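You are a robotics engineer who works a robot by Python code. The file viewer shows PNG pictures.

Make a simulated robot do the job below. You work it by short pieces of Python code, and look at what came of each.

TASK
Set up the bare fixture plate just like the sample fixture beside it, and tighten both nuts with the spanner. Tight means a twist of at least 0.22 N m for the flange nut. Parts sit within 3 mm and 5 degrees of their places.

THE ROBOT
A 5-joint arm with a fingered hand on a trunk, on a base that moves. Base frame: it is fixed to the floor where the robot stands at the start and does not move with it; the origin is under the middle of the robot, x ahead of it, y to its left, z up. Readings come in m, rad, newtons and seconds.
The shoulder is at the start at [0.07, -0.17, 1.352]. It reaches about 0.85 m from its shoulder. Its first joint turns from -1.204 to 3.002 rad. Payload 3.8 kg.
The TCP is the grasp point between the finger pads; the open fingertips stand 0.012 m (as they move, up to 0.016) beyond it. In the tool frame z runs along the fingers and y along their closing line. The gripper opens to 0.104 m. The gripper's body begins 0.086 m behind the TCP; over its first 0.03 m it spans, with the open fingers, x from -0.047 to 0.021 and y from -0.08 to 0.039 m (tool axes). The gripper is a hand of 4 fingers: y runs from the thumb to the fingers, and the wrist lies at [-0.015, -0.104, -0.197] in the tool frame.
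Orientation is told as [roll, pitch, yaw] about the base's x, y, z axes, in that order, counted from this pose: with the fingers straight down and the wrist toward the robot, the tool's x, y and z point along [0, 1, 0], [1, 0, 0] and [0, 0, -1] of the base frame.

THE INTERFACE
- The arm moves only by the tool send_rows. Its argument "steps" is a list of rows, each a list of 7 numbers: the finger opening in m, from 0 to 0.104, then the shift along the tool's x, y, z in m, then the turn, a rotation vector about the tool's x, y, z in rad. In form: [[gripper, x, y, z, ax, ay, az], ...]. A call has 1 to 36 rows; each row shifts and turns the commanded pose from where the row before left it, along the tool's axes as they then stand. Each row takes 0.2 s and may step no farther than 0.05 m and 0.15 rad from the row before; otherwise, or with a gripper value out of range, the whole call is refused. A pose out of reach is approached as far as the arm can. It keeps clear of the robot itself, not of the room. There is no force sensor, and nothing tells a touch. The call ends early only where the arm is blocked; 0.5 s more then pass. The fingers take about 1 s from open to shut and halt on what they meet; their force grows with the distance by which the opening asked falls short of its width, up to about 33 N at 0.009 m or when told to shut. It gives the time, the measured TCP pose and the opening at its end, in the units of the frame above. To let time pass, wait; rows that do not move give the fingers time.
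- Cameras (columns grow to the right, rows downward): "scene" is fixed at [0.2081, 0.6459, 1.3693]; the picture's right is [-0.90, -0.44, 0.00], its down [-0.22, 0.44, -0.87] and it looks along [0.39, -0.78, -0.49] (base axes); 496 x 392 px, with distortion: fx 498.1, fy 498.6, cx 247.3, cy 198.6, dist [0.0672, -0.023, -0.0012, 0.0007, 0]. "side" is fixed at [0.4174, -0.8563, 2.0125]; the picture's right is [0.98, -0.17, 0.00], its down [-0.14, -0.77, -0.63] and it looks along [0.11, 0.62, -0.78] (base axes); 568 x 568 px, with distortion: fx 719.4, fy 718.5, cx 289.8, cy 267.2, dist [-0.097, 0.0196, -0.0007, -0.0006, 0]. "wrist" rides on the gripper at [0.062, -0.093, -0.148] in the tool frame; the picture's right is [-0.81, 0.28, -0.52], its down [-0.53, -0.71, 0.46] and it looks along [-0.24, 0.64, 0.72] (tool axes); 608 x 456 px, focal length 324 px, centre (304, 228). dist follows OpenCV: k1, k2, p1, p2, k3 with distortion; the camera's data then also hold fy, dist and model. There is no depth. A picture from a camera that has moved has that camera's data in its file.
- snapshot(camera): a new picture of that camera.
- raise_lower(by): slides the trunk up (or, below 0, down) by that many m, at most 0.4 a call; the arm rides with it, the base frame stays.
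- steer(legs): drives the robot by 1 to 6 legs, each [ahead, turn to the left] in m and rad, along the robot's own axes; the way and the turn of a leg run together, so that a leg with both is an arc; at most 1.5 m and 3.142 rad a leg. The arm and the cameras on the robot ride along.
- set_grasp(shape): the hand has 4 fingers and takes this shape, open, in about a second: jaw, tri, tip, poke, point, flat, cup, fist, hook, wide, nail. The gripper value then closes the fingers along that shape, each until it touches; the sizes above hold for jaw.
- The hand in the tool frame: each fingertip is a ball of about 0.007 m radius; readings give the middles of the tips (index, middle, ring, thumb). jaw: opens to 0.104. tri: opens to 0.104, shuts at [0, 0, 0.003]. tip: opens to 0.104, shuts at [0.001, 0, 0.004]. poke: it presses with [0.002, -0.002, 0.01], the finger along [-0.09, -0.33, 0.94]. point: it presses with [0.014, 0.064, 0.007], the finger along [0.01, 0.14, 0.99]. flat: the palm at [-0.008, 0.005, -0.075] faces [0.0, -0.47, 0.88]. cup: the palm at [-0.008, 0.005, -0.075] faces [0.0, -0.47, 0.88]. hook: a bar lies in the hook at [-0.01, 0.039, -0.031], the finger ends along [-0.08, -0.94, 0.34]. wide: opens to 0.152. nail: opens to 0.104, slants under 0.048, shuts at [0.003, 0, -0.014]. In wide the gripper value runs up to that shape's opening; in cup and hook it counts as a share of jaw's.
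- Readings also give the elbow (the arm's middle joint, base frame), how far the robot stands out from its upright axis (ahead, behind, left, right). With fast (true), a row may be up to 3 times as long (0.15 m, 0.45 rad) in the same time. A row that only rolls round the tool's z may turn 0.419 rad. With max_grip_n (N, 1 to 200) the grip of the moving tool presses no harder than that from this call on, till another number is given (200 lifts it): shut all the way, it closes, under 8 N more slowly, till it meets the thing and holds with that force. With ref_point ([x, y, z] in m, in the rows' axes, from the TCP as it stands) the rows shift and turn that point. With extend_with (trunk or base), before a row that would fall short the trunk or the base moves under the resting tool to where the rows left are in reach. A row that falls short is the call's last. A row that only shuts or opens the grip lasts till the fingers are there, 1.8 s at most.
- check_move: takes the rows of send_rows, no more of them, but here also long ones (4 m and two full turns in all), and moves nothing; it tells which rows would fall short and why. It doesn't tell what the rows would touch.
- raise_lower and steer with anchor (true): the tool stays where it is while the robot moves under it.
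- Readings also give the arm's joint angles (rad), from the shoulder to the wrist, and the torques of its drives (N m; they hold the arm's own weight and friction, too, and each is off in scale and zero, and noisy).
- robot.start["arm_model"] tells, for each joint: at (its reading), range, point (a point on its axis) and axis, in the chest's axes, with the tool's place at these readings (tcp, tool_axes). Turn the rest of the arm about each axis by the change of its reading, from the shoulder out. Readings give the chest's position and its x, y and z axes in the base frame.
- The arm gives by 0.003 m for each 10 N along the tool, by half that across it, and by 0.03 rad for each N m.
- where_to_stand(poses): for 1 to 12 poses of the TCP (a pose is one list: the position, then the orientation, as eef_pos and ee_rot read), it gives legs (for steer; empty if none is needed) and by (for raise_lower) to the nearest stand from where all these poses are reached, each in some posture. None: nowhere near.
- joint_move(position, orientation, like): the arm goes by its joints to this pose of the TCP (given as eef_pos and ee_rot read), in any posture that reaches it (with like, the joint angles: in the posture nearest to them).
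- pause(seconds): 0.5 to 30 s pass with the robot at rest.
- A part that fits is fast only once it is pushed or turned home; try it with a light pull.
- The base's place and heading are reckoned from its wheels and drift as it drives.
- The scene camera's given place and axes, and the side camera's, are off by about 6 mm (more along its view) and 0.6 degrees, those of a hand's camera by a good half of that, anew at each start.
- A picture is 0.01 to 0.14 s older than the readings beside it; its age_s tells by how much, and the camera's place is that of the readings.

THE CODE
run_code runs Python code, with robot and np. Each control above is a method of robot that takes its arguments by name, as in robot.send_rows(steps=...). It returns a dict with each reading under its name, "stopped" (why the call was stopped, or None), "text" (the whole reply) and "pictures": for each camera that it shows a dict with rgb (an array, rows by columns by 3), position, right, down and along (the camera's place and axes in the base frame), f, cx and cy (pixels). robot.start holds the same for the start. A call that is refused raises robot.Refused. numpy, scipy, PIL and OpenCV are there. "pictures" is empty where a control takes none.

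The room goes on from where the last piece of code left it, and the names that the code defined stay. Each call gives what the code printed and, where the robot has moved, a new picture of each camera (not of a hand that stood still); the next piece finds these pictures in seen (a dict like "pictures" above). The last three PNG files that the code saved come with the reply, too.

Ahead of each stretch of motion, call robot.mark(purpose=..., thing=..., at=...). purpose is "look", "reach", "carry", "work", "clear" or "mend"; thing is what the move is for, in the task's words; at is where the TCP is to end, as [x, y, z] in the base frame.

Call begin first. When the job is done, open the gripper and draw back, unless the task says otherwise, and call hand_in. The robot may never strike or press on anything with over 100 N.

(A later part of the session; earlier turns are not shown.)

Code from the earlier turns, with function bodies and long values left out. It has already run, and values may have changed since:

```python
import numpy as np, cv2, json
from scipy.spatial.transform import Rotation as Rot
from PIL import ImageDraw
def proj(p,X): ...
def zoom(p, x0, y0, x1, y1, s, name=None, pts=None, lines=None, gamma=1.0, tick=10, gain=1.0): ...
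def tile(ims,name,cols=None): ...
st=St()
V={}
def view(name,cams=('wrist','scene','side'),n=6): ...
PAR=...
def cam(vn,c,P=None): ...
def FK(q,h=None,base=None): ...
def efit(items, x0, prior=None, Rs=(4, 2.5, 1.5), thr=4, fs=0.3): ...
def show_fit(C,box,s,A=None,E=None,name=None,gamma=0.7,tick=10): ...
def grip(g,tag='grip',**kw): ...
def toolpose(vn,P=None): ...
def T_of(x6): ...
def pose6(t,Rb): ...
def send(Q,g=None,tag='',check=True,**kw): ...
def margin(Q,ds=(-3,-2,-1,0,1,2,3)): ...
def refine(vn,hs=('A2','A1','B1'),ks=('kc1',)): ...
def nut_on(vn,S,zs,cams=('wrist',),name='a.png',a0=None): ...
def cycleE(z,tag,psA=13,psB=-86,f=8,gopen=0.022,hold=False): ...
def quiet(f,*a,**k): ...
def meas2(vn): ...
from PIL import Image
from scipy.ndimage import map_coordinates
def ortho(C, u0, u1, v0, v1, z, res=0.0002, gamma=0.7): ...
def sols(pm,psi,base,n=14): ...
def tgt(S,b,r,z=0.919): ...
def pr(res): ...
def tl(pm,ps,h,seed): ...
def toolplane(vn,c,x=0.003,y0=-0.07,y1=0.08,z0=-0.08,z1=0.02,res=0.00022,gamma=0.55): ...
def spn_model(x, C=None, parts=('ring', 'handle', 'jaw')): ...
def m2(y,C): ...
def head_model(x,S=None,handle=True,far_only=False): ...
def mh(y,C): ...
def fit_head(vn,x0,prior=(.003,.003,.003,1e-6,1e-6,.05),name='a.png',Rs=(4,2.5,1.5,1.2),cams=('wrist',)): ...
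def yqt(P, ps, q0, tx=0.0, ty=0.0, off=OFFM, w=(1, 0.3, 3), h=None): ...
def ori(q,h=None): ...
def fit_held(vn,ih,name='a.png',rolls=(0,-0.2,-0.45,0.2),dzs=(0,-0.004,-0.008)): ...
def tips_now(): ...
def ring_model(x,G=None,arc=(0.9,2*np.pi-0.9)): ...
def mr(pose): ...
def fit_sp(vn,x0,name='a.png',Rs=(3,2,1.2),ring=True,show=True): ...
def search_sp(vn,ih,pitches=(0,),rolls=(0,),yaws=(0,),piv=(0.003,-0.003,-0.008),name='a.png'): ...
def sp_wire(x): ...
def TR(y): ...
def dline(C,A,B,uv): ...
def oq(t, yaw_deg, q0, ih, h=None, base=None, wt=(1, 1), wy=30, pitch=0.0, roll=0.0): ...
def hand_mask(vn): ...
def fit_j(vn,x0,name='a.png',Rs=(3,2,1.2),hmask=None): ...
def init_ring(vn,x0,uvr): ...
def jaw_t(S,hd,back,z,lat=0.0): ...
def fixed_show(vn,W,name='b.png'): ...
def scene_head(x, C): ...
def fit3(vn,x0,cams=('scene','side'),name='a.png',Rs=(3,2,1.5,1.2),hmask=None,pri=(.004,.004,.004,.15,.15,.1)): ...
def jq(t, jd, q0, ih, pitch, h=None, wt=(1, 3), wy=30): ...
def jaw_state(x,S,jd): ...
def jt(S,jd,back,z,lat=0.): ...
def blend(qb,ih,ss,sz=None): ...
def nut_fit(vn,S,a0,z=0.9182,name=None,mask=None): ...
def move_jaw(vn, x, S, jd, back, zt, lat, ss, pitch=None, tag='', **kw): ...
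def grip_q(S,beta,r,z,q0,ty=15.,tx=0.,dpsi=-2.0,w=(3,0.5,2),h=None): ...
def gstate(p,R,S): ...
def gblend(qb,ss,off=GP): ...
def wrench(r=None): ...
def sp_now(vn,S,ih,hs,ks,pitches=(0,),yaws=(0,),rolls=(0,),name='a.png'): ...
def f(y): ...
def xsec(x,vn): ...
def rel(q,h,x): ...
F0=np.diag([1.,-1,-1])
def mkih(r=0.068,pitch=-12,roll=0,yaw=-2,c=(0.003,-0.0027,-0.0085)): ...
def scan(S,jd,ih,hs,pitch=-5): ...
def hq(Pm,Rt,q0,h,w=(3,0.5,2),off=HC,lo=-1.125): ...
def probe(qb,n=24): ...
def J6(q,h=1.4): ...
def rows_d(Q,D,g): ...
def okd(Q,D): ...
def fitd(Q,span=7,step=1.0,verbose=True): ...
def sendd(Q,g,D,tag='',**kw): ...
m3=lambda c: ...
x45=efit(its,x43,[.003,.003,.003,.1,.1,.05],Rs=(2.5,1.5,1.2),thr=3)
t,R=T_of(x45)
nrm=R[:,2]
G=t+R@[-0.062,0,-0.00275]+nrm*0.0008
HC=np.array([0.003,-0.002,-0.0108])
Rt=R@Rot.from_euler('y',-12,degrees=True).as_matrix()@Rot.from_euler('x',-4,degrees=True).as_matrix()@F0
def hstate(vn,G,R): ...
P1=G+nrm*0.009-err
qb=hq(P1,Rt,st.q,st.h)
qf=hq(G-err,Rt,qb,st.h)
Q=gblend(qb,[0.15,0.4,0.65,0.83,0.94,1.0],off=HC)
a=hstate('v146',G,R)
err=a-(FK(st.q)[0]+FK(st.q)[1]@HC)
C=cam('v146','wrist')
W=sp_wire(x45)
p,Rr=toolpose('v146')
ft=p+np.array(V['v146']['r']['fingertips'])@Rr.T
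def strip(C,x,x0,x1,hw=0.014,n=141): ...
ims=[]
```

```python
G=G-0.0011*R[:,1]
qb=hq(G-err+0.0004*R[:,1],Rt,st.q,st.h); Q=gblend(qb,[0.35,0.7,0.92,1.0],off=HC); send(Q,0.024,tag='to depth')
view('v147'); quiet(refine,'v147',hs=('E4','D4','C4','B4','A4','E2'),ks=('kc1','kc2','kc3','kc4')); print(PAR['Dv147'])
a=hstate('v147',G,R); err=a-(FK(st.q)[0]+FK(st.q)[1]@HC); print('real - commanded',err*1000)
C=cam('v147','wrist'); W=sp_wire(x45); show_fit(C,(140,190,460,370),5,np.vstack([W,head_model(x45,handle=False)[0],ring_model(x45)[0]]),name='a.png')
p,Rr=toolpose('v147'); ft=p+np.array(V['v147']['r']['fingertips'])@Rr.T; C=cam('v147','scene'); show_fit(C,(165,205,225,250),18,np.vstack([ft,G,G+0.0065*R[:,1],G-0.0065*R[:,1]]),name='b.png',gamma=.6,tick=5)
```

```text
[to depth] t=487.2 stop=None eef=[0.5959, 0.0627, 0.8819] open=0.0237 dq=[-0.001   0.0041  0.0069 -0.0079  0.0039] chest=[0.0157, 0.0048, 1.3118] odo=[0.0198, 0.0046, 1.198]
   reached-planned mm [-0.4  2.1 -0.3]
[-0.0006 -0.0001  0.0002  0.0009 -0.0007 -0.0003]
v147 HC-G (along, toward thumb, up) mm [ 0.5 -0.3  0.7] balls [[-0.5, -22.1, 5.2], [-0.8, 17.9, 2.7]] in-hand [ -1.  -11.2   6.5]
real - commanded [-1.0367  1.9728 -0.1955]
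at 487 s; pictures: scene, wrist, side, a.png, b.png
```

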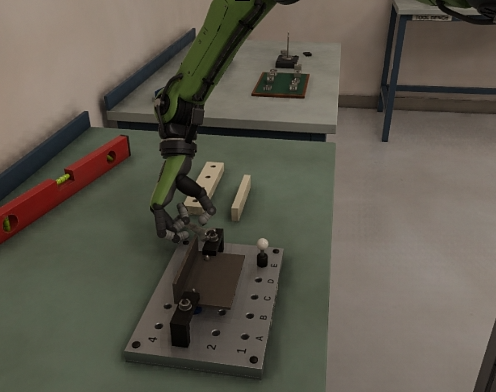

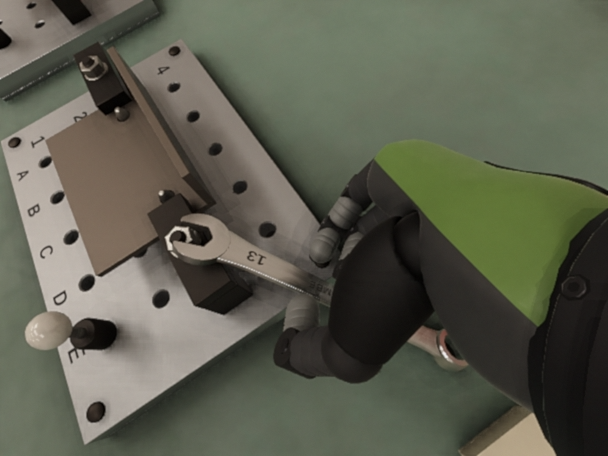

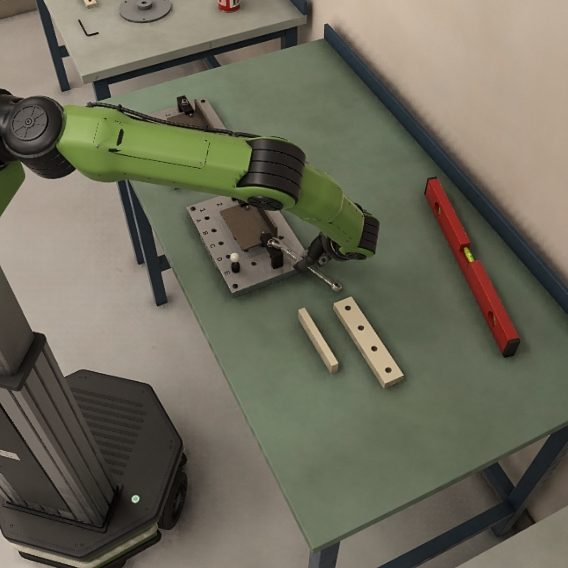

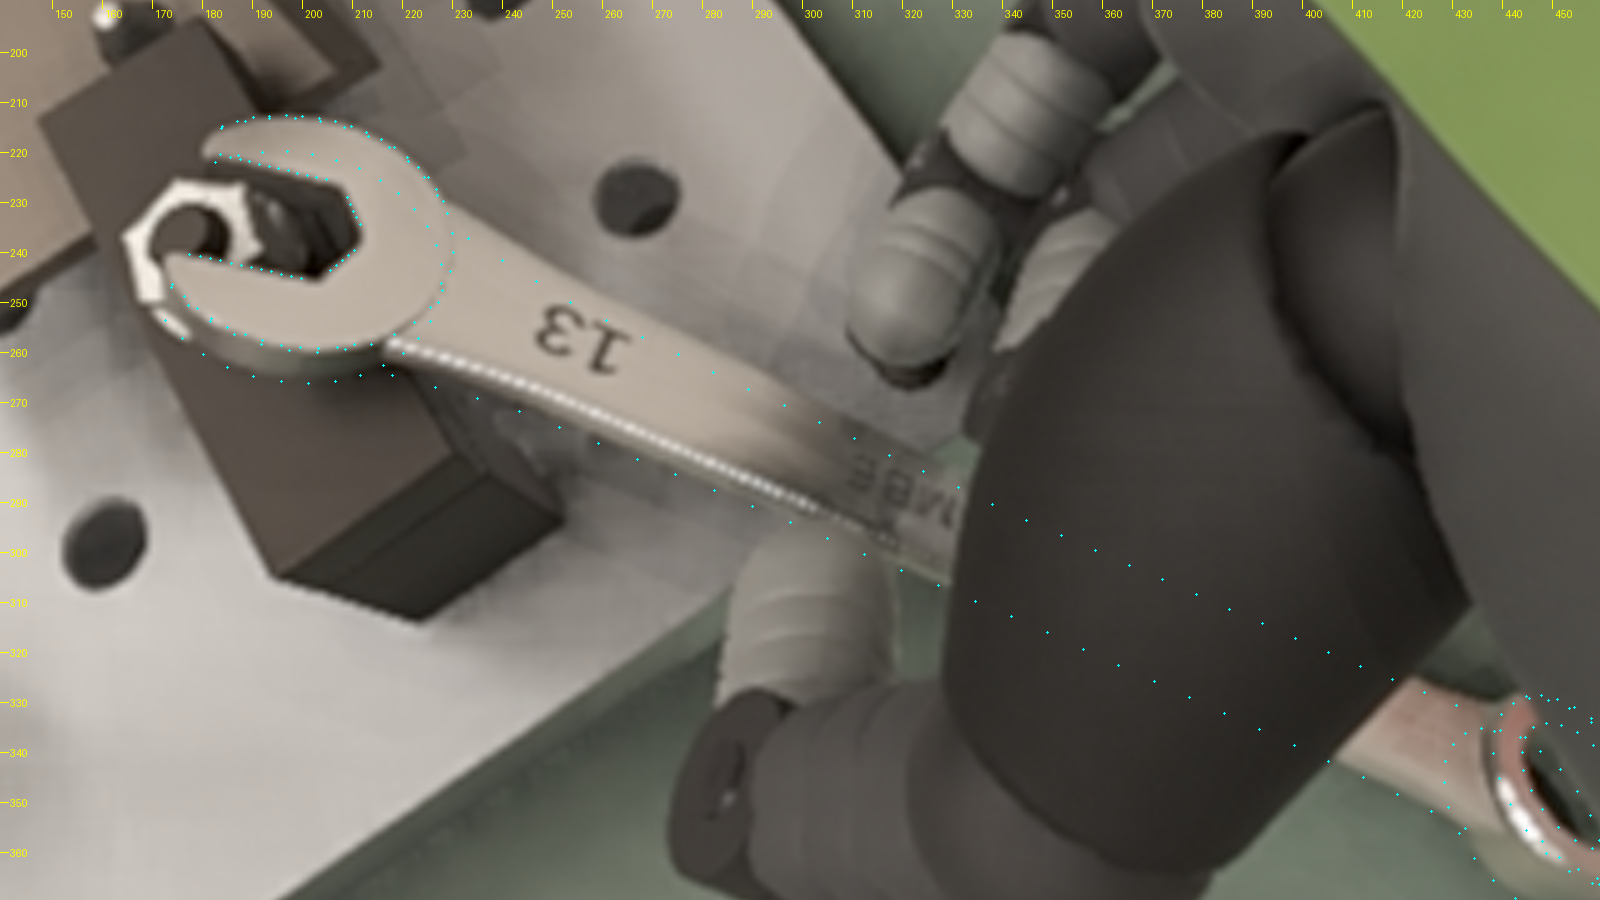

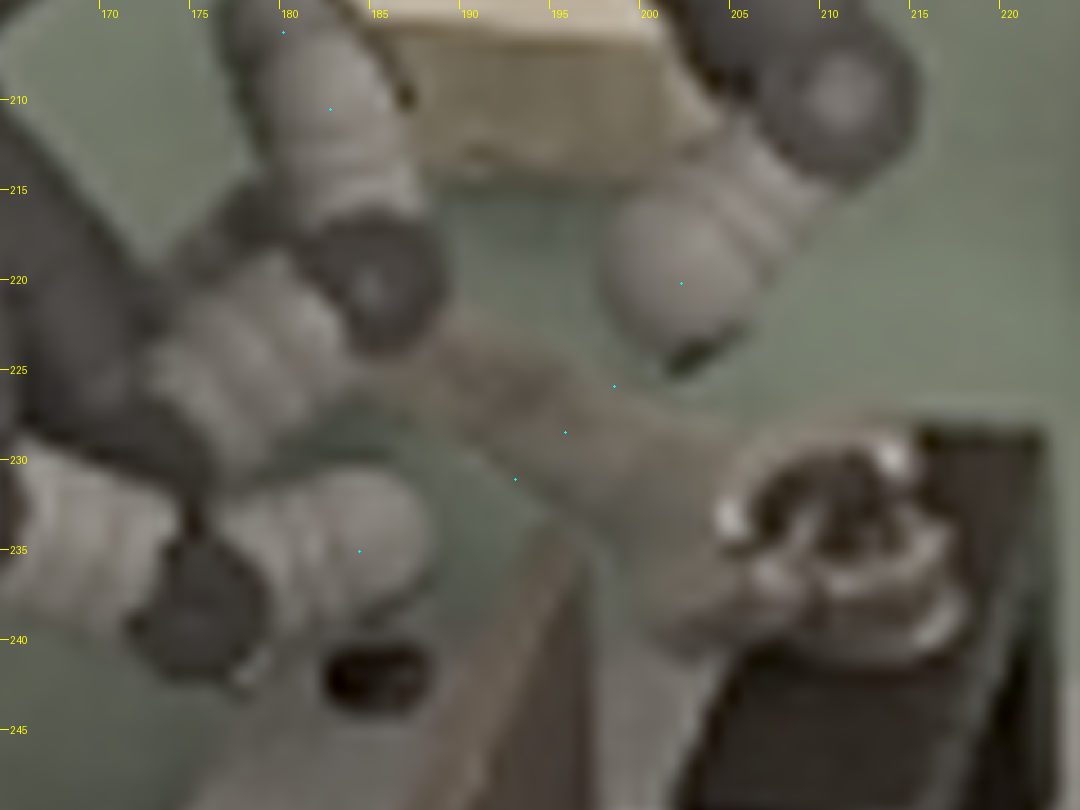

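```python
Pc=FK(st.q)[0]+FK(st.q)[1]@HC
qb=hq(Pc-nrm*0.0011,Rt,st.q,st.h); print((qb-st.q).round(4))
r=send(np.array([qb,qb,qb]),[0.024,0.024,0.0],tag='shut on the handle',max_grip_n=5); print(r['fingertips'])
view('v148'); quiet(refine,'v148',hs=('E4','D4','C4','B4','A4','E2'),ks=('kc1','kc2','kc3','kc4')); print(PAR['Dv148'])
a=hstate('v148',G,R)
C=cam('v148','wrist'); W=sp_wire(x45); show_fit(C,(140,190,460,370),5,np.vstack([W,head_model(x45,handle=False)[0],ring_model(x45)[0]]),name='a.png')
p,Rr=toolpose('v148'); ft=p+np.array(V['v148']['r']['fingertips'])@Rr.T; C=cam('v148','scene'); show_fit(C,(165,205,225,250),18,np.vstack([ft,G,G+0.0065*R[:,1],G-0.0065*R[:,1]]),name='b.png',gamma=.6,tick=5)
```

```text
[ 0.     -0.0008  0.0003 -0.0003 -0.0007]
[shut on the handle] t=488.9 stop=None eef=[0.5962, 0.0624, 0.8838] open=0.0075 dq=[-0.002   0.0029  0.0026 -0.0035  0.0046] chest=[0.0156, 0.0045, 1.3119] odo=[0.0198, 0.0046, 1.198]
   reached-planned mm [-0.2  0.6 -0.2]
[[0.0045, 0.0088, -0.0128], [-0.0084, -0.004, -0.0507], [-0.0252, -0.0074, -0.0596], [0.0031, -0.0139, -0.0157]]
[-0.0005  0.0003  0.0004  0.0015 -0.0023  0.0013]
v148 HC-G (along, toward thumb, up) mm [-0.3  0.5  1. ] balls [[0.6, -10.0, 4.4], [-1.0, 12.9, 4.4]] in-hand [ -1.  -11.2   6.5]
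at 489 s; pictures: scene, wrist, side, a.png, b.png
```

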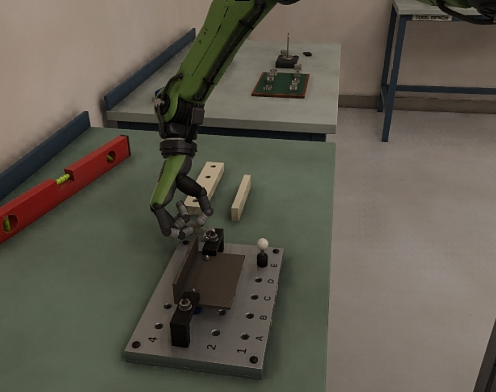

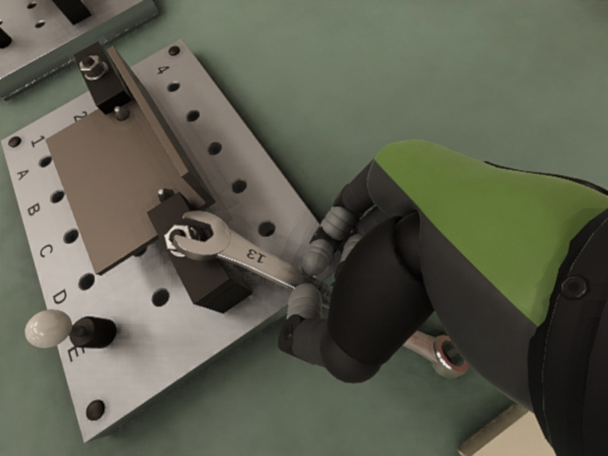

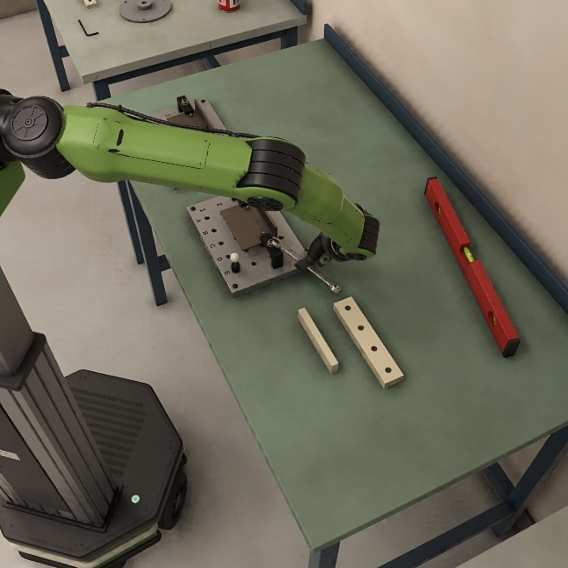

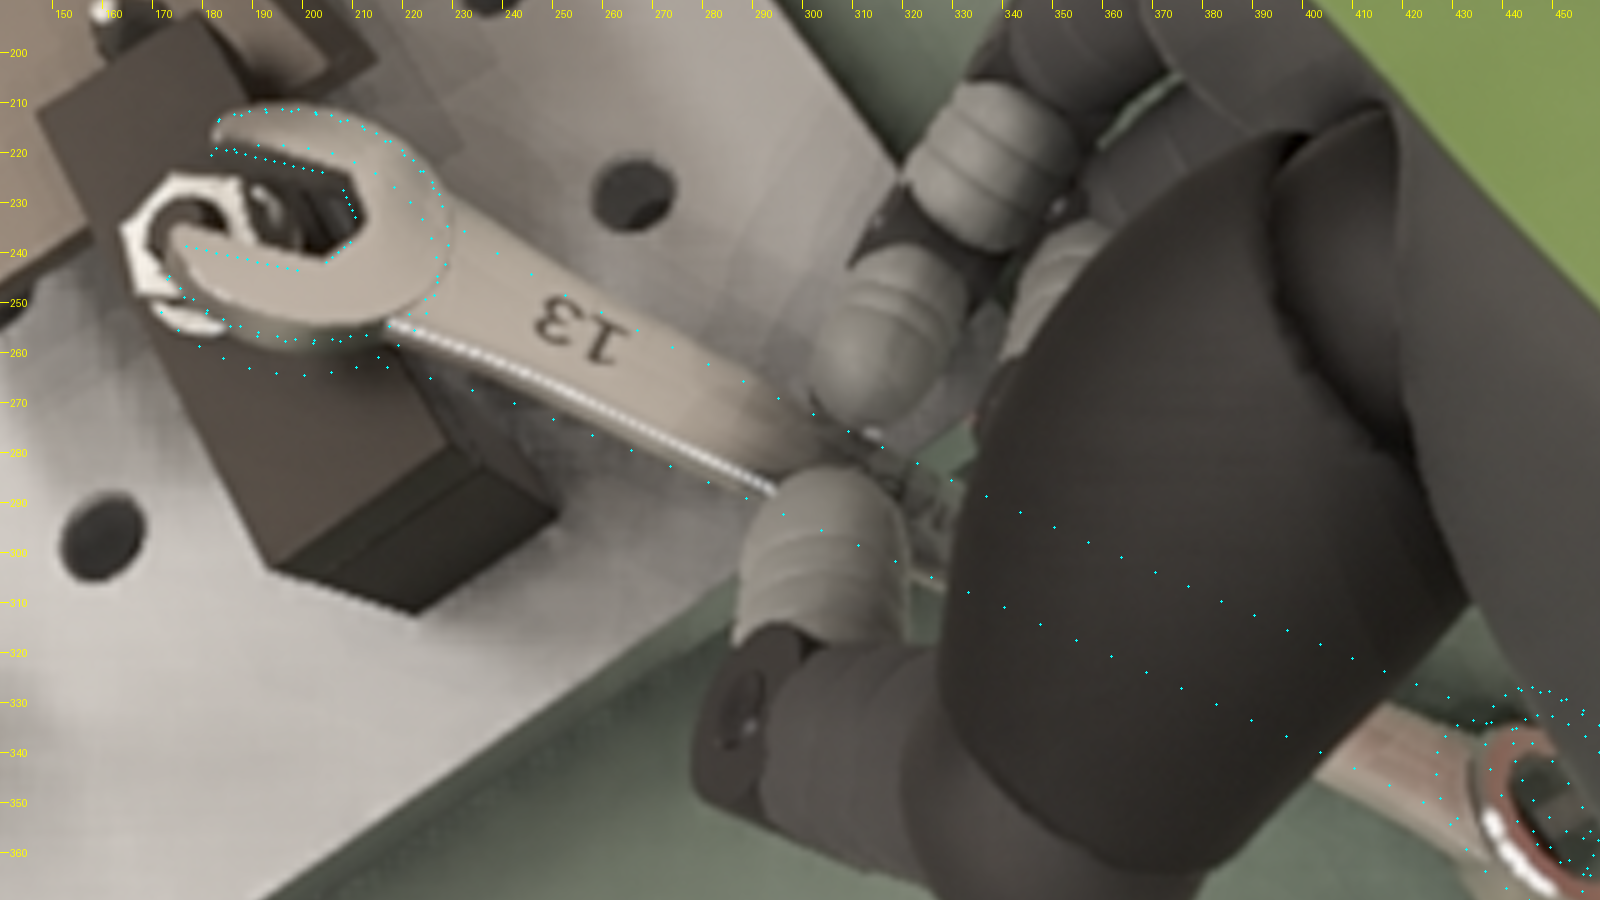

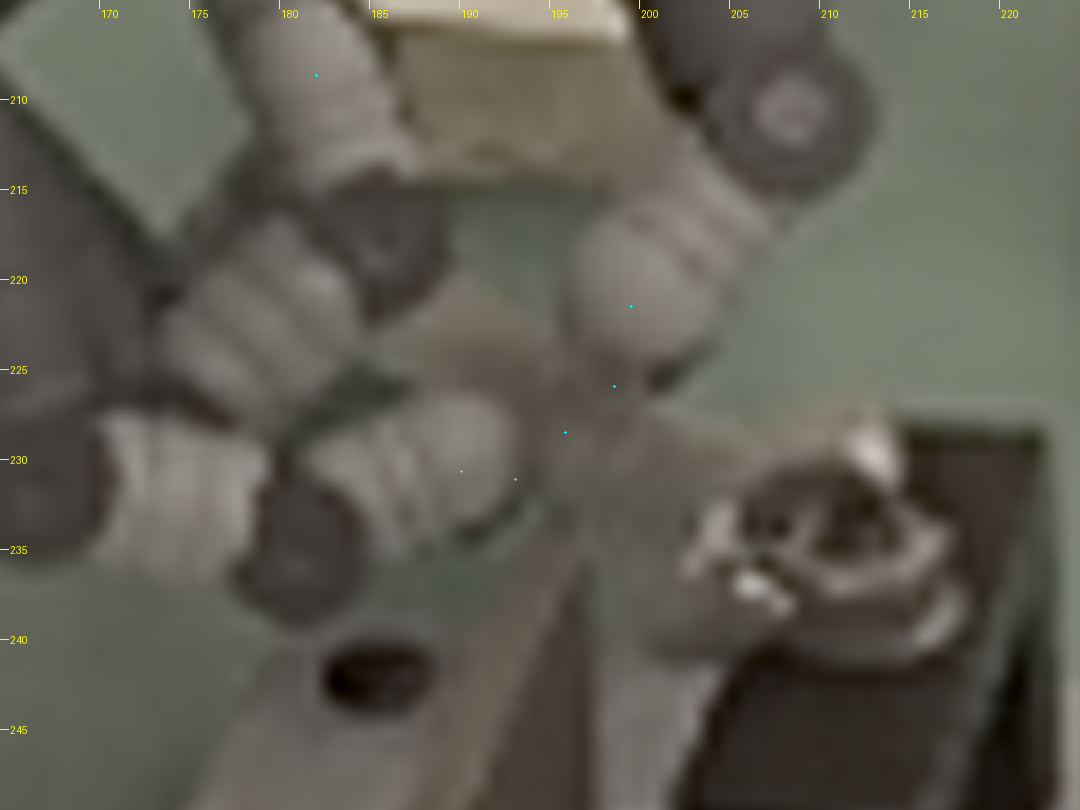

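```python
C8=cam('v148','wrist')
best=None
for dr in (4,8,12):
    t_,R_=T_of(x45); R2=Rot.from_rotvec(R_[:,2]*np.radians(-1.5)).as_matrix()@R_@Rot.from_euler('x',dr,degrees=True).as_matrix(); x0=pose6(t_+R_[:,2]*0.001,R2)
    y=efit([(C8,lambda x,C:head_model(x,handle=False),None),(C8,lambda x,C:ring_model(x),lambda c:(c[:,0]>432)&(c[:,0]<455+0.5*(c[:,1]-340)))],x0,[.002,.002,.002,.15,.15,.05],Rs=(3,2,1.2),thr=3); t_,R_=T_of(y)
    print(y[:3],'pitch %.1f roll %.1f res %.2f'%(np.degrees(np.arcsin(R_[2,0])),np.degrees(np.arctan2(R_[2,1],R_[2,2])),efit.res),efit.n)
    if best is None or efit.res<best[0]: best=(efit.res,y)
x48=best[1]; print(xsec(x48,'v148')); print('before',xsec(x45,'v147'))
ims=[zoom(cam(vn,'wrist'),285,245,345,305,10,gamma=.6,tick=5) for vn in ('v124','v127','v136','v138','v147','v148')]; tile(ims,'b.png',3)
show_fit(C8,(160,190,475,385),5,np.vstack([sp_wire(x48),head_model(x48,handle=False)[0],ring_model(x48)[0]]),name='a.png')
```

```text
[ 0.0913 -0.1638  0.9177] pitch 22.0 roll 34.2 res 0.12 102
[ 0.0913 -0.1639  0.9177] pitch 22.0 roll 34.2 res 0.14 102
[ 0.0913 -0.1639  0.9177] pitch 22.0 roll 34.2 res 0.15 102
r 60.8 centre-mid y -1.2 z 5.7 | pitch -10.7 roll 9.8 yaw 1.2| idx edge-ball [-6.   5.4] thumb edge-ball [3.7 6. ] sep 22.9
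before r 61.7 centre-mid y -3.7 z 4.4 | pitch -11.2 roll 6.5 yaw -1.0| idx edge-ball [-17.1   4.1] thumb edge-ball [9.7 4.8] sep 40.1
at 489 s; pictures: b.png, a.png
```

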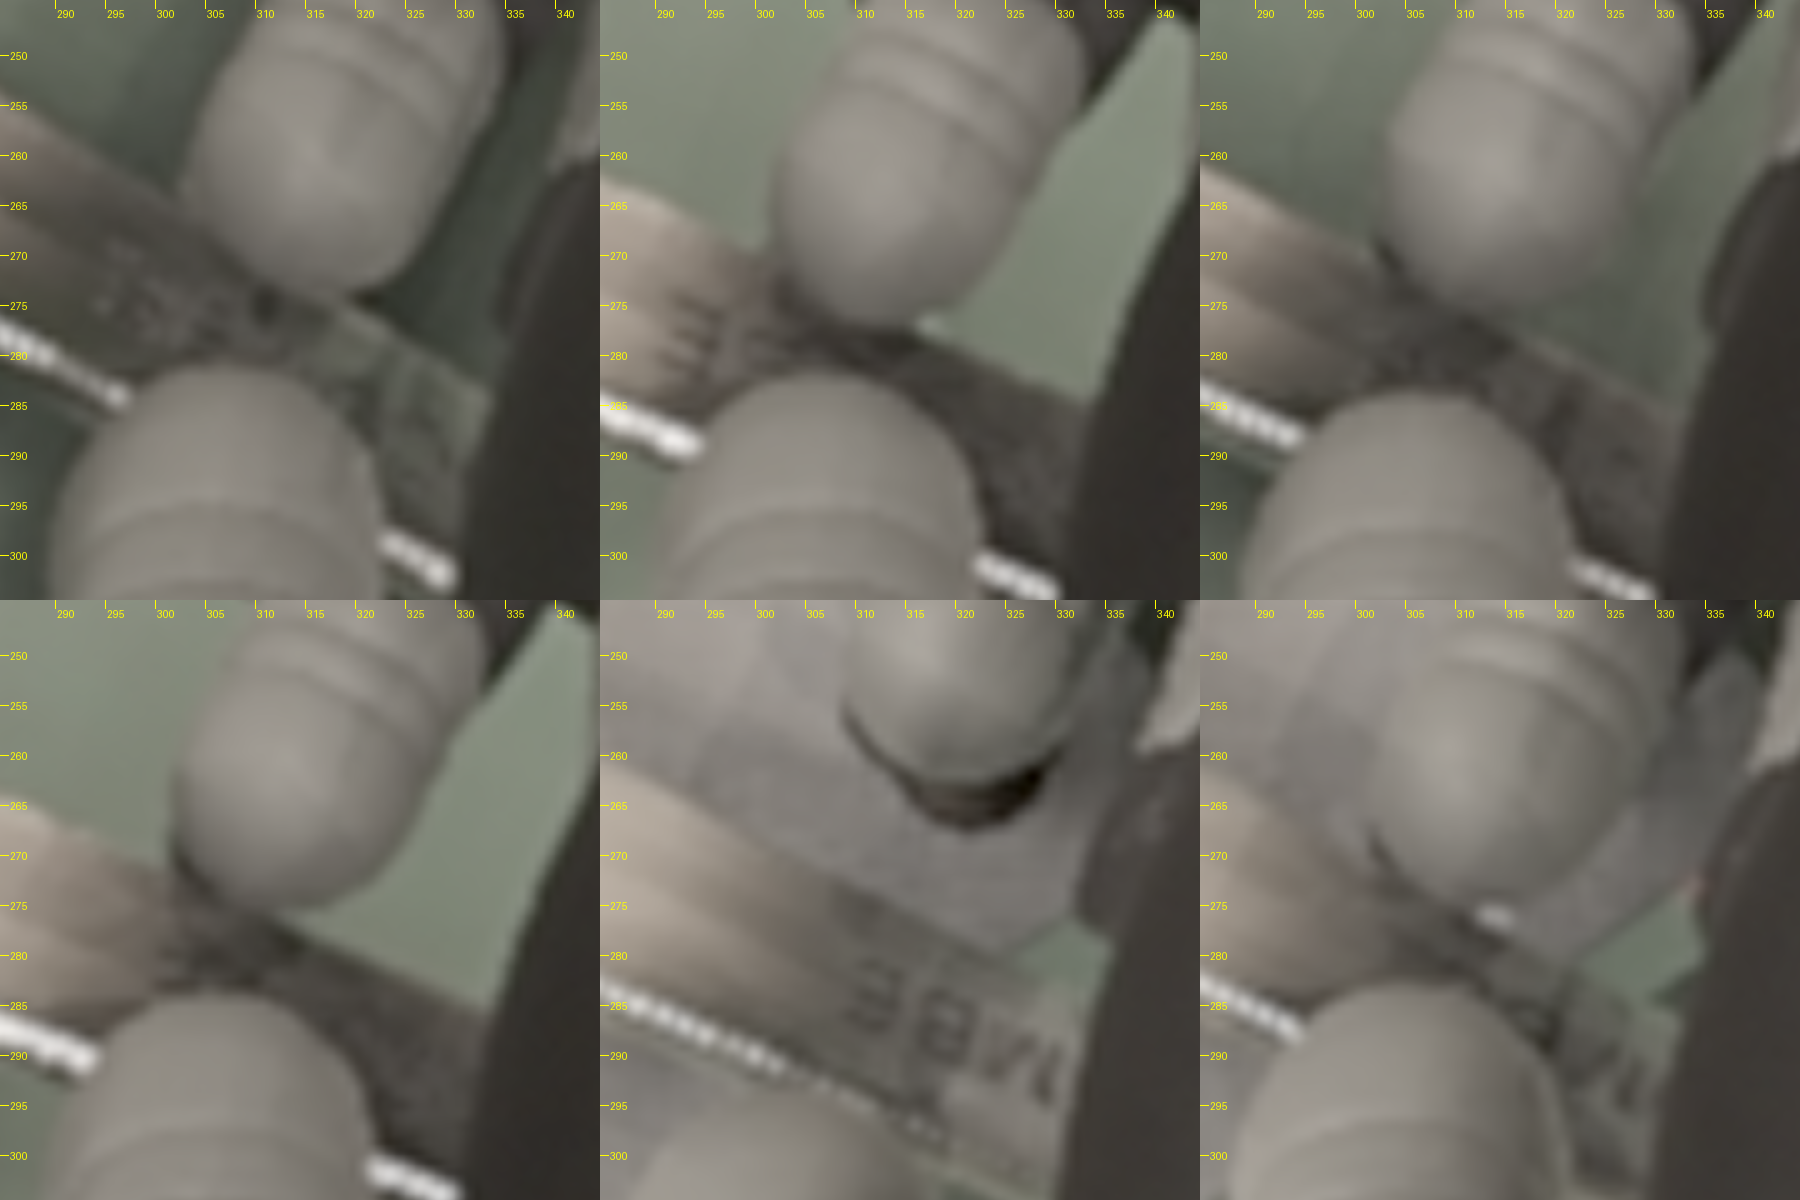

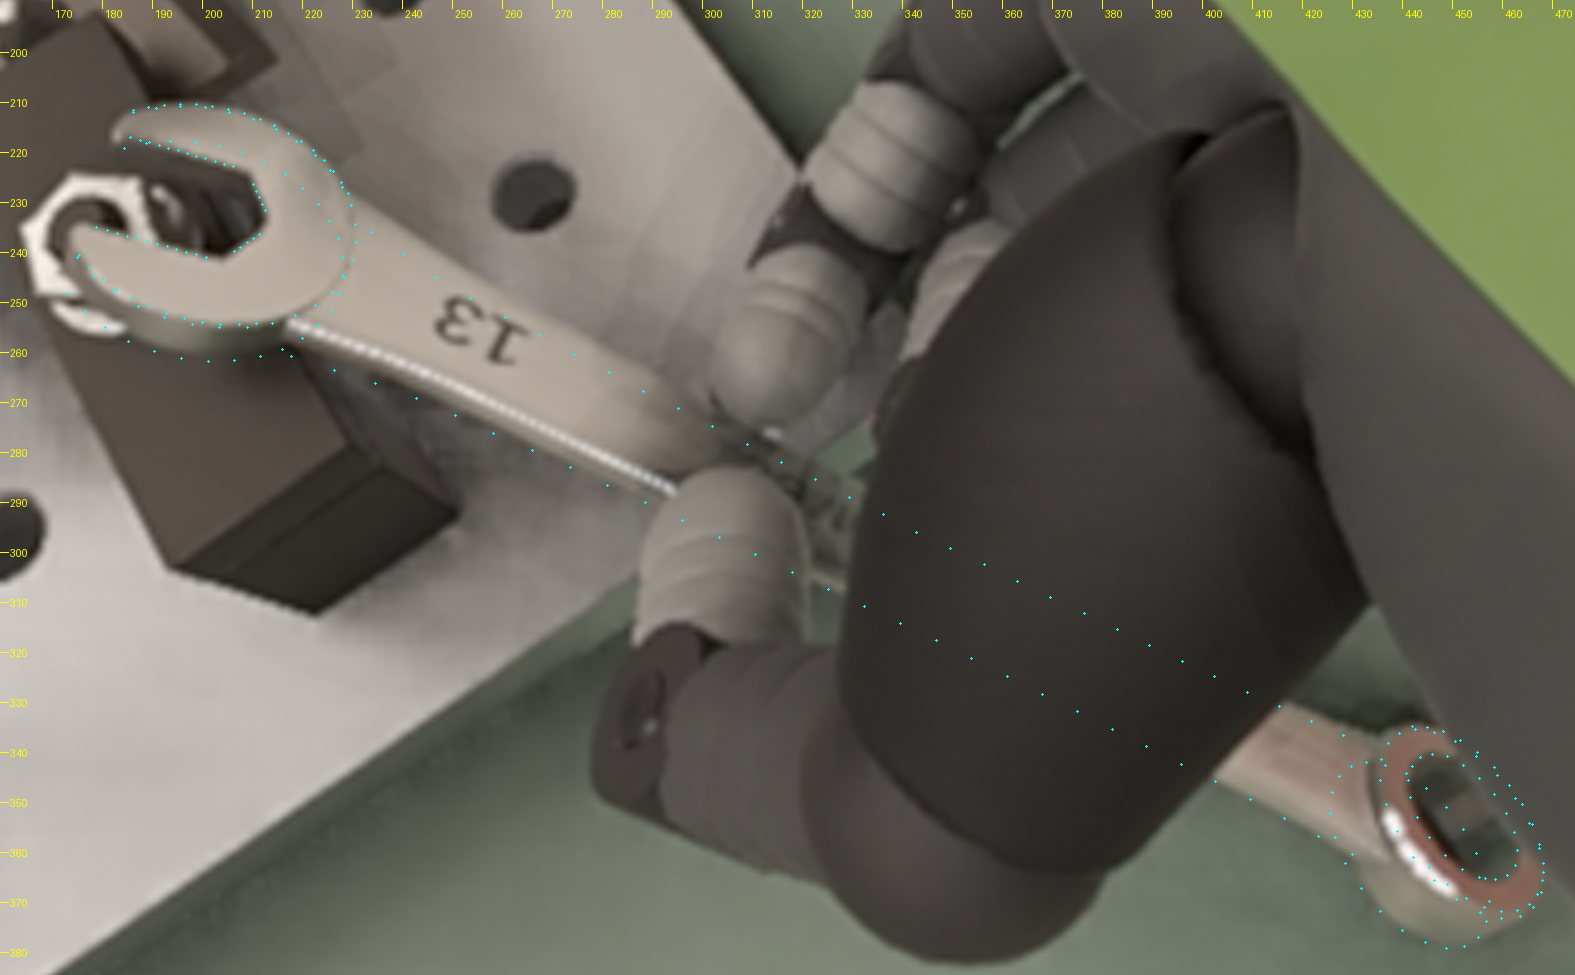

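```python
t,R=T_of(x48); nrm=R[:,2]; p,Rr=FK(st.q)
Pc=p+Rr@HC; n45=T_of(x45)[1][:,2]
qb=hq(Pc-n45*0.0030,Rt,st.q,st.h); print((qb-st.q).round(4)); Q=gblend(qb,[0.0,0.6,1.0],off=HC)
r=send(Q,[0.0135,0.0135,0.0135],tag='ease and go deeper'); print(r['fingertips'])
view('v149'); quiet(refine,'v149',hs=('E4','D4','C4','B4','A4','E2'),ks=('kc1','kc2','kc3','kc4')); print(PAR['Dv149'])
def fit_hr(vn,x0,rolls=(-5,0),rm=lambda c:(c[:,0]>432)&(c[:,0]<455+0.5*(c[:,1]-340))):
    C=cam(vn,'wrist'); best=None
    for dr in rolls:
        t_,R_=T_of(x0); xx=pose6(t_,R_@Rot.from_euler('x',dr,degrees=True).as_matrix())
        y=efit([(C,lambda x,C:head_model(x,handle=False),None),(C,lambda x,C:ring_model(x),rm)],xx,[.002,.002,.002,.15,.15,.05],Rs=(3,2,1.2),thr=3)
        if best is None or efit.res<best[0]: best=(efit.res,y)
    y=best[1]; t_,R_=T_of(y); print(y[:3],'pitch %.1f roll %.1f res %.2f'%(np.degrees(np.arcsin(R_[2,0])),np.degrees(np.arctan2(R_[2,1],R_[2,2])),best[0])); print(xsec(y,vn)); return y
x49=fit_hr('v149',x48)
ims=[zoom(cam(vn,'wrist'),285,245,345,305,10,gamma=.6,tick=5) for vn in ('v123','v147','v149')]; tile(ims,'b.png',3)
show_fit(cam('v149','wrist'),(160,190,475,385),5,np.vstack([sp_wire(x49),head_model(x49,handle=False)[0],ring_model(x49)[0]]),name='a.png')
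```

```text
[ 0.     -0.004   0.0059 -0.0086 -0.0054]
[ease and go deeper] t=490.2 stop=None eef=[0.5944, 0.0631, 0.8811] open=0.0138 dq=[ 0.001   0.0019  0.0038 -0.0059  0.001 ] chest=[0.0157, 0.0046, 1.3118] odo=[0.0198, 0.0046, 1.198]
   reached-planned mm [ 0.4  1.4 -0.3]
[[0.003, 0.0135, -0.0138], [-0.008, -0.0033, -0.0485], [-0.0246, -0.0072, -0.0558], [0.0025, -0.0148, -0.0152]]
[-0.0004  0.0001  0.0002  0.0016 -0.0015  0.0012]
[ 0.0915 -0.1629  0.9149] pitch 21.8 roll 32.8 res 0.14
r 61.6 centre-mid y -1.7 z 5.7 | pitch -10.8 roll 8.9 yaw 1.3| idx edge-ball [-9.3  6. ] thumb edge-ball [6.  5.4] sep 28.3
at 490 s; pictures: scene, wrist, side, b.png, a.png
```

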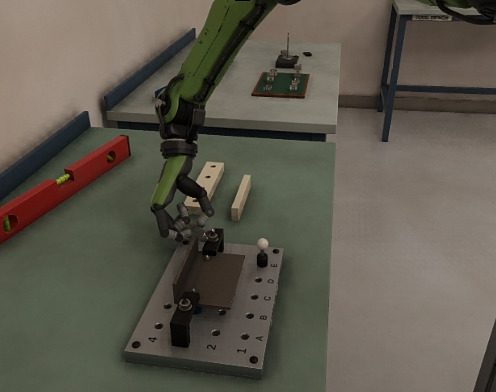

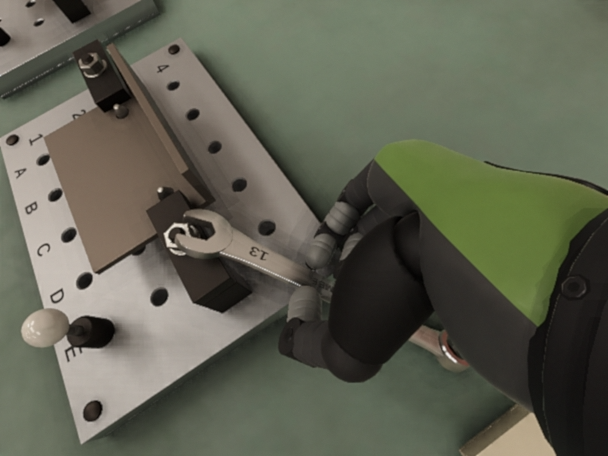

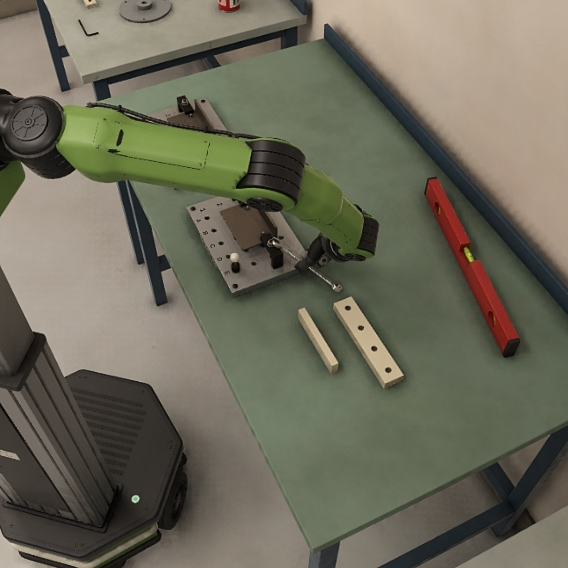

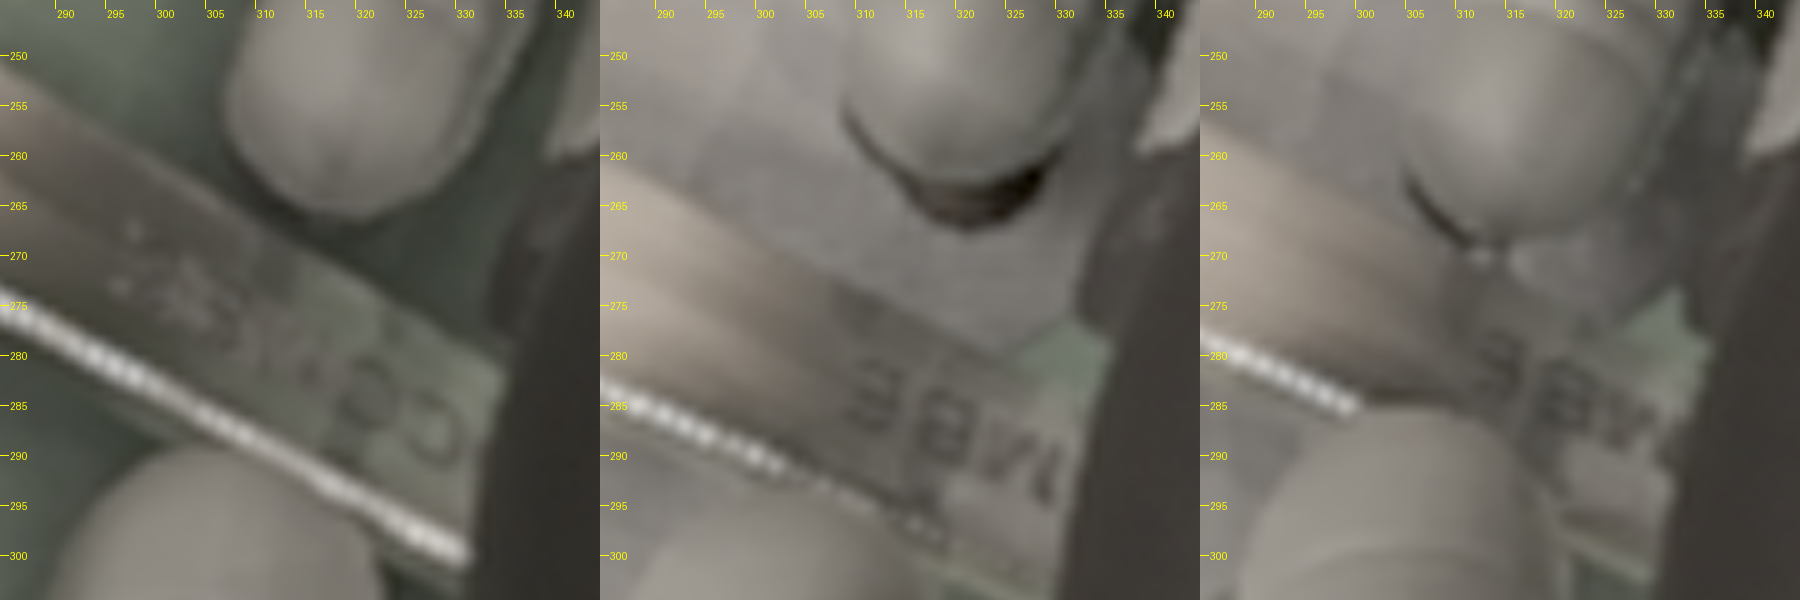

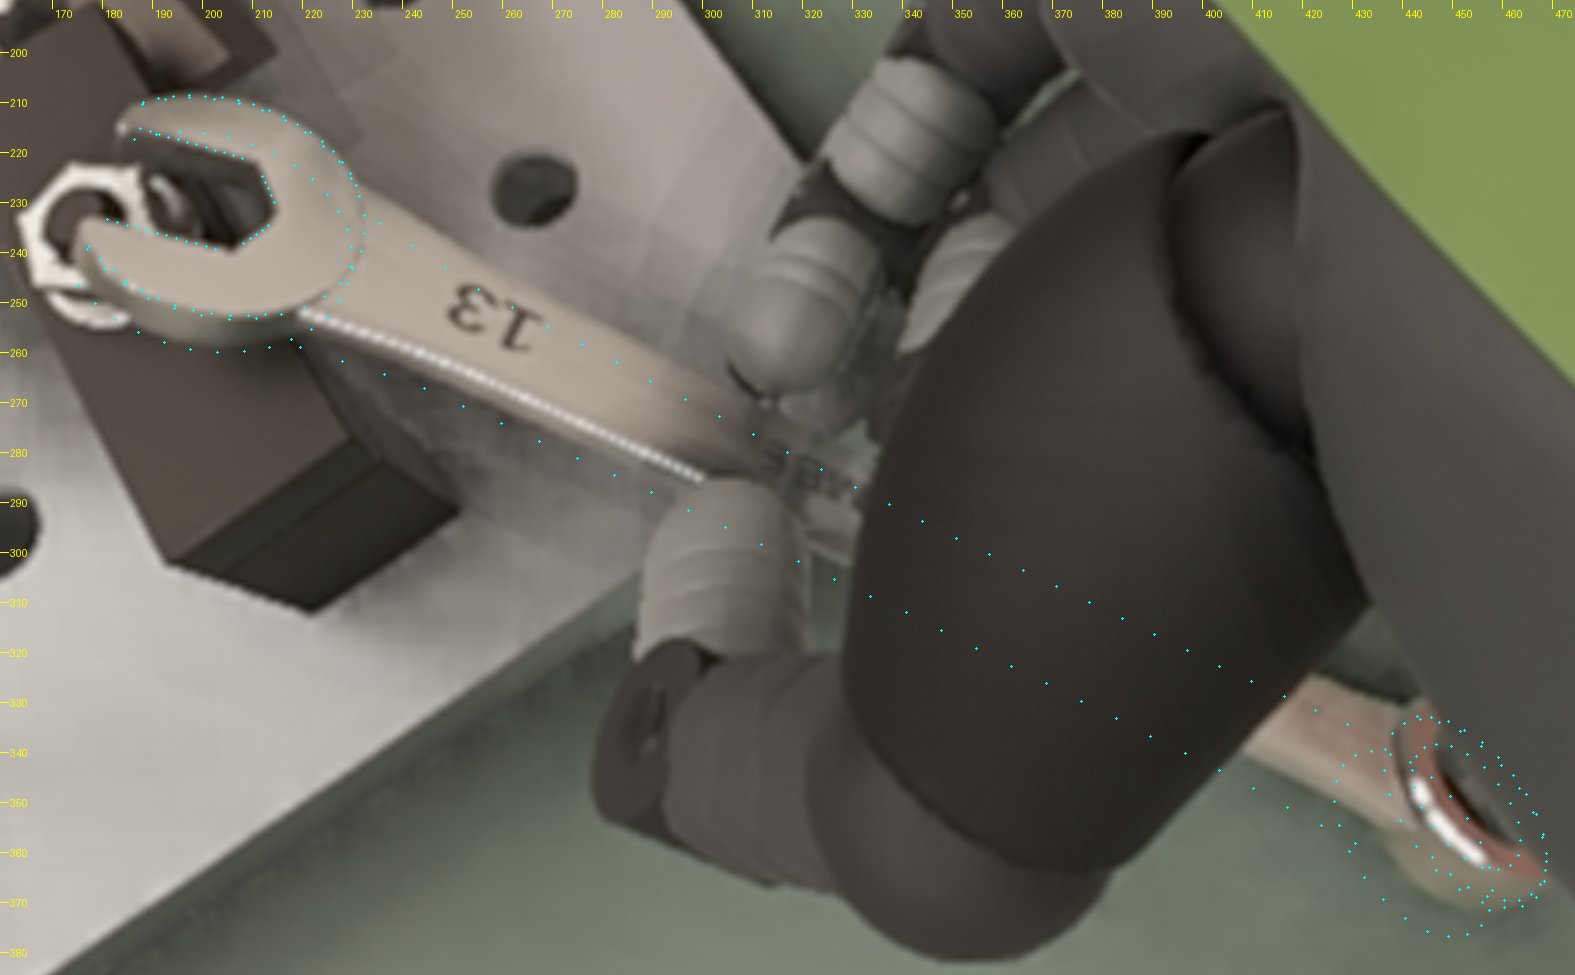

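```python
a=hstate('v149',G,T_of(x45)[1])
x49=fit_hr('v149',x45+np.r_[0.001,0,-0.001,0,0,0],rolls=(0,3,6),rm=lambda c:(c[:,0]>437)&(c[:,0]<446+0.65*(c[:,1]-333)))
show_fit(cam('v149','wrist'),(160,190,475,385),5,np.vstack([sp_wire(x49),head_model(x49,handle=False)[0],ring_model(x49)[0]]),name='a.png')
ims=[show_fit(cam(v,'scene'),(175,210,220,245),18,None,gamma=.6,tick=5) for v in ('v148','v149')]; tile(ims,'b.png')
```

```text
v149 HC-G (along, toward thumb, up) mm [-0.4 -0.3 -1. ] balls [[-1.2, -15.3, 3.8], [-1.6, 13.0, 1.7]] in-hand [ -0.8 -11.    6.8]
[ 0.0919 -0.1642  0.9172] pitch 22.0 roll 33.4 res 0.09
r 61.6 centre-mid y -1.8 z 3.1 | pitch -11.1 roll 10.2 yaw 0.0| idx edge-ball [-9.5  3.5] thumb edge-ball [5.8 2.6] sep 28.3
at 490 s; pictures: a.png, b.png
```

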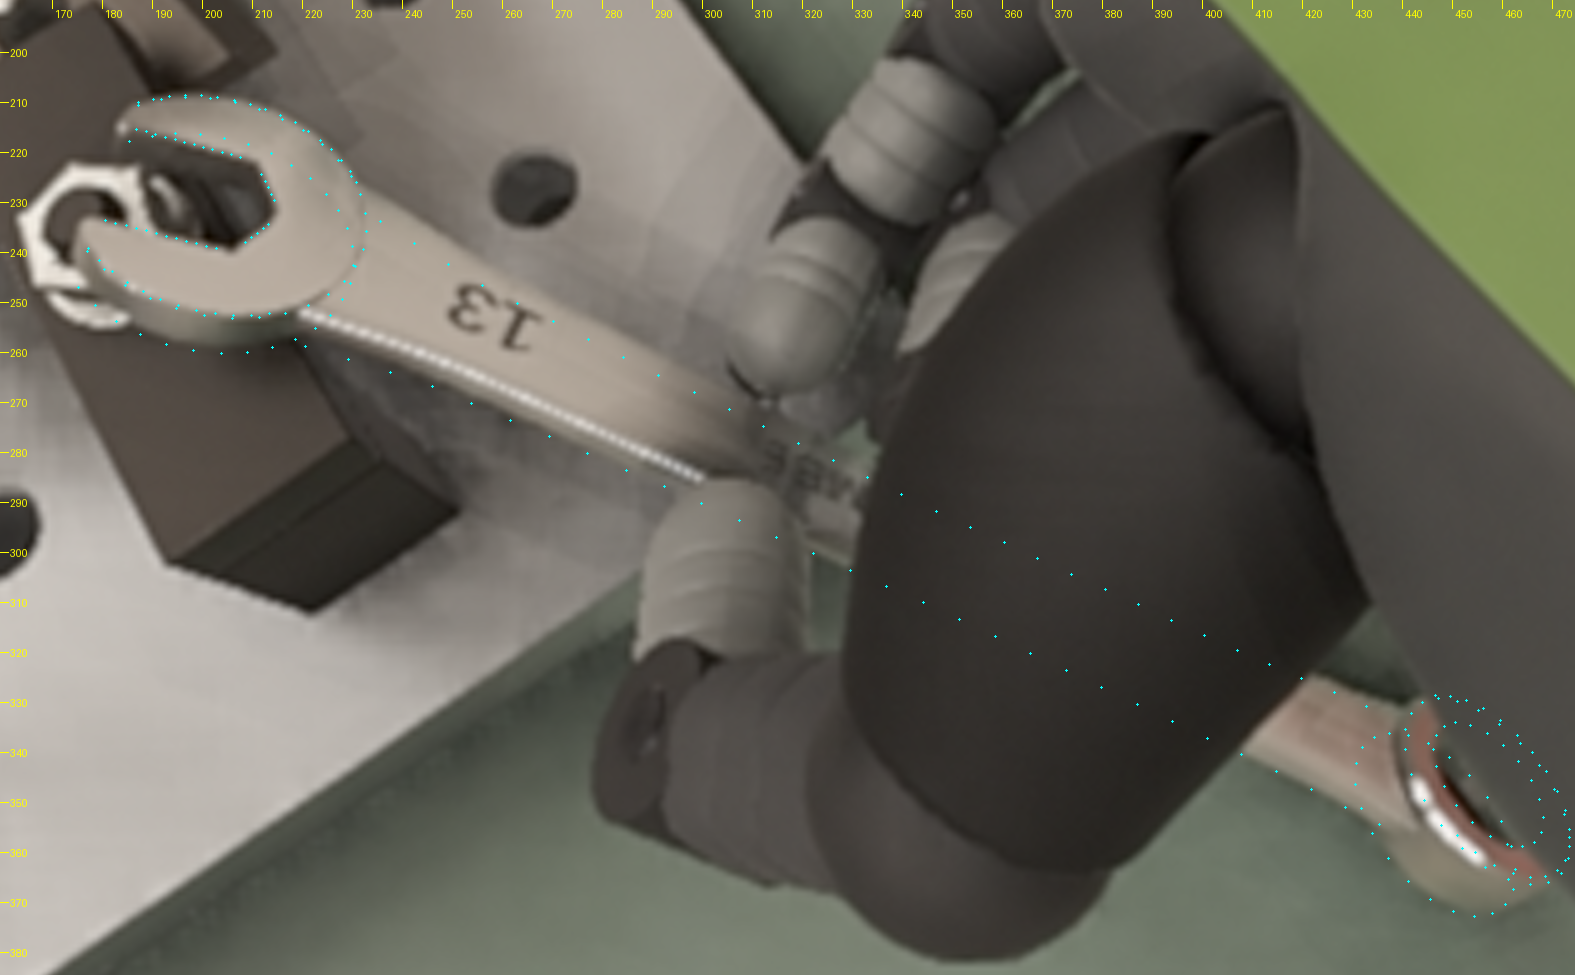

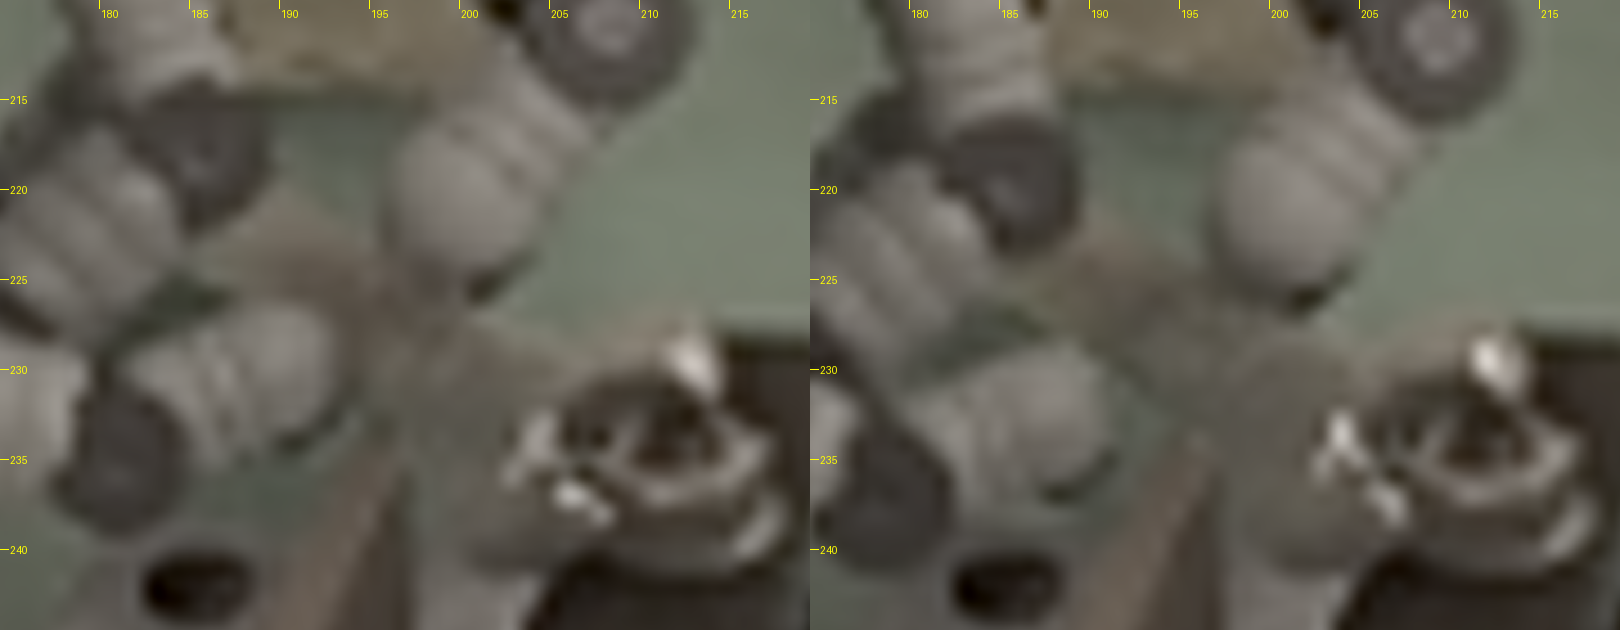

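```python
r=grip(0.0,'shut',max_grip_n=5)
view('v150'); quiet(refine,'v150',hs=('E4','D4','C4','B4','A4','E2'),ks=('kc1','kc2','kc3','kc4')); print(PAR['Dv150'])
x50=fit_hr('v150',x49,rolls=(-6,-3,0,3,6),rm=lambda c:(c[:,0]>437)&(c[:,0]<446+0.65*(c[:,1]-333)))
show_fit(cam('v150','wrist'),(160,190,475,385),5,np.vstack([sp_wire(x50),head_model(x50,handle=False)[0],ring_model(x50)[0]]),name='a.png')
ims=[zoom(cam(vn,'wrist'),285,245,345,305,10,gamma=.6,tick=5) for vn in ('v124','v127','v150')]; tile(ims,'b.png',3)
```

```text
[shut] t=491.3 stop=None eef=[0.5948, 0.0632, 0.8814] open=0.0083 dq=[ 0.001   0.0019  0.0028 -0.0059  0.001 ] chest=[0.0157, 0.0048, 1.3118] odo=[0.0198, 0.0046, 1.198]
[[0.0039, 0.0099, -0.0142], [-0.0087, -0.0039, -0.0523], [-0.0253, -0.0072, -0.0613], [0.0022, -0.014, -0.0149]]
[-0.0003  0.0003  0.0005  0.0025 -0.0014  0.001 ]
[ 0.0923 -0.1622  0.915 ] pitch 22.9 roll 36.4 res 0.11
r 61.5 centre-mid y 2.1 z 6.4 | pitch -10.3 roll 13.3 yaw -0.3| idx edge-ball [-3.4  7.5] thumb edge-ball [7.6 5.2] sep 24.0
at 491 s; pictures: scene, wrist, side, a.png, b.png
```

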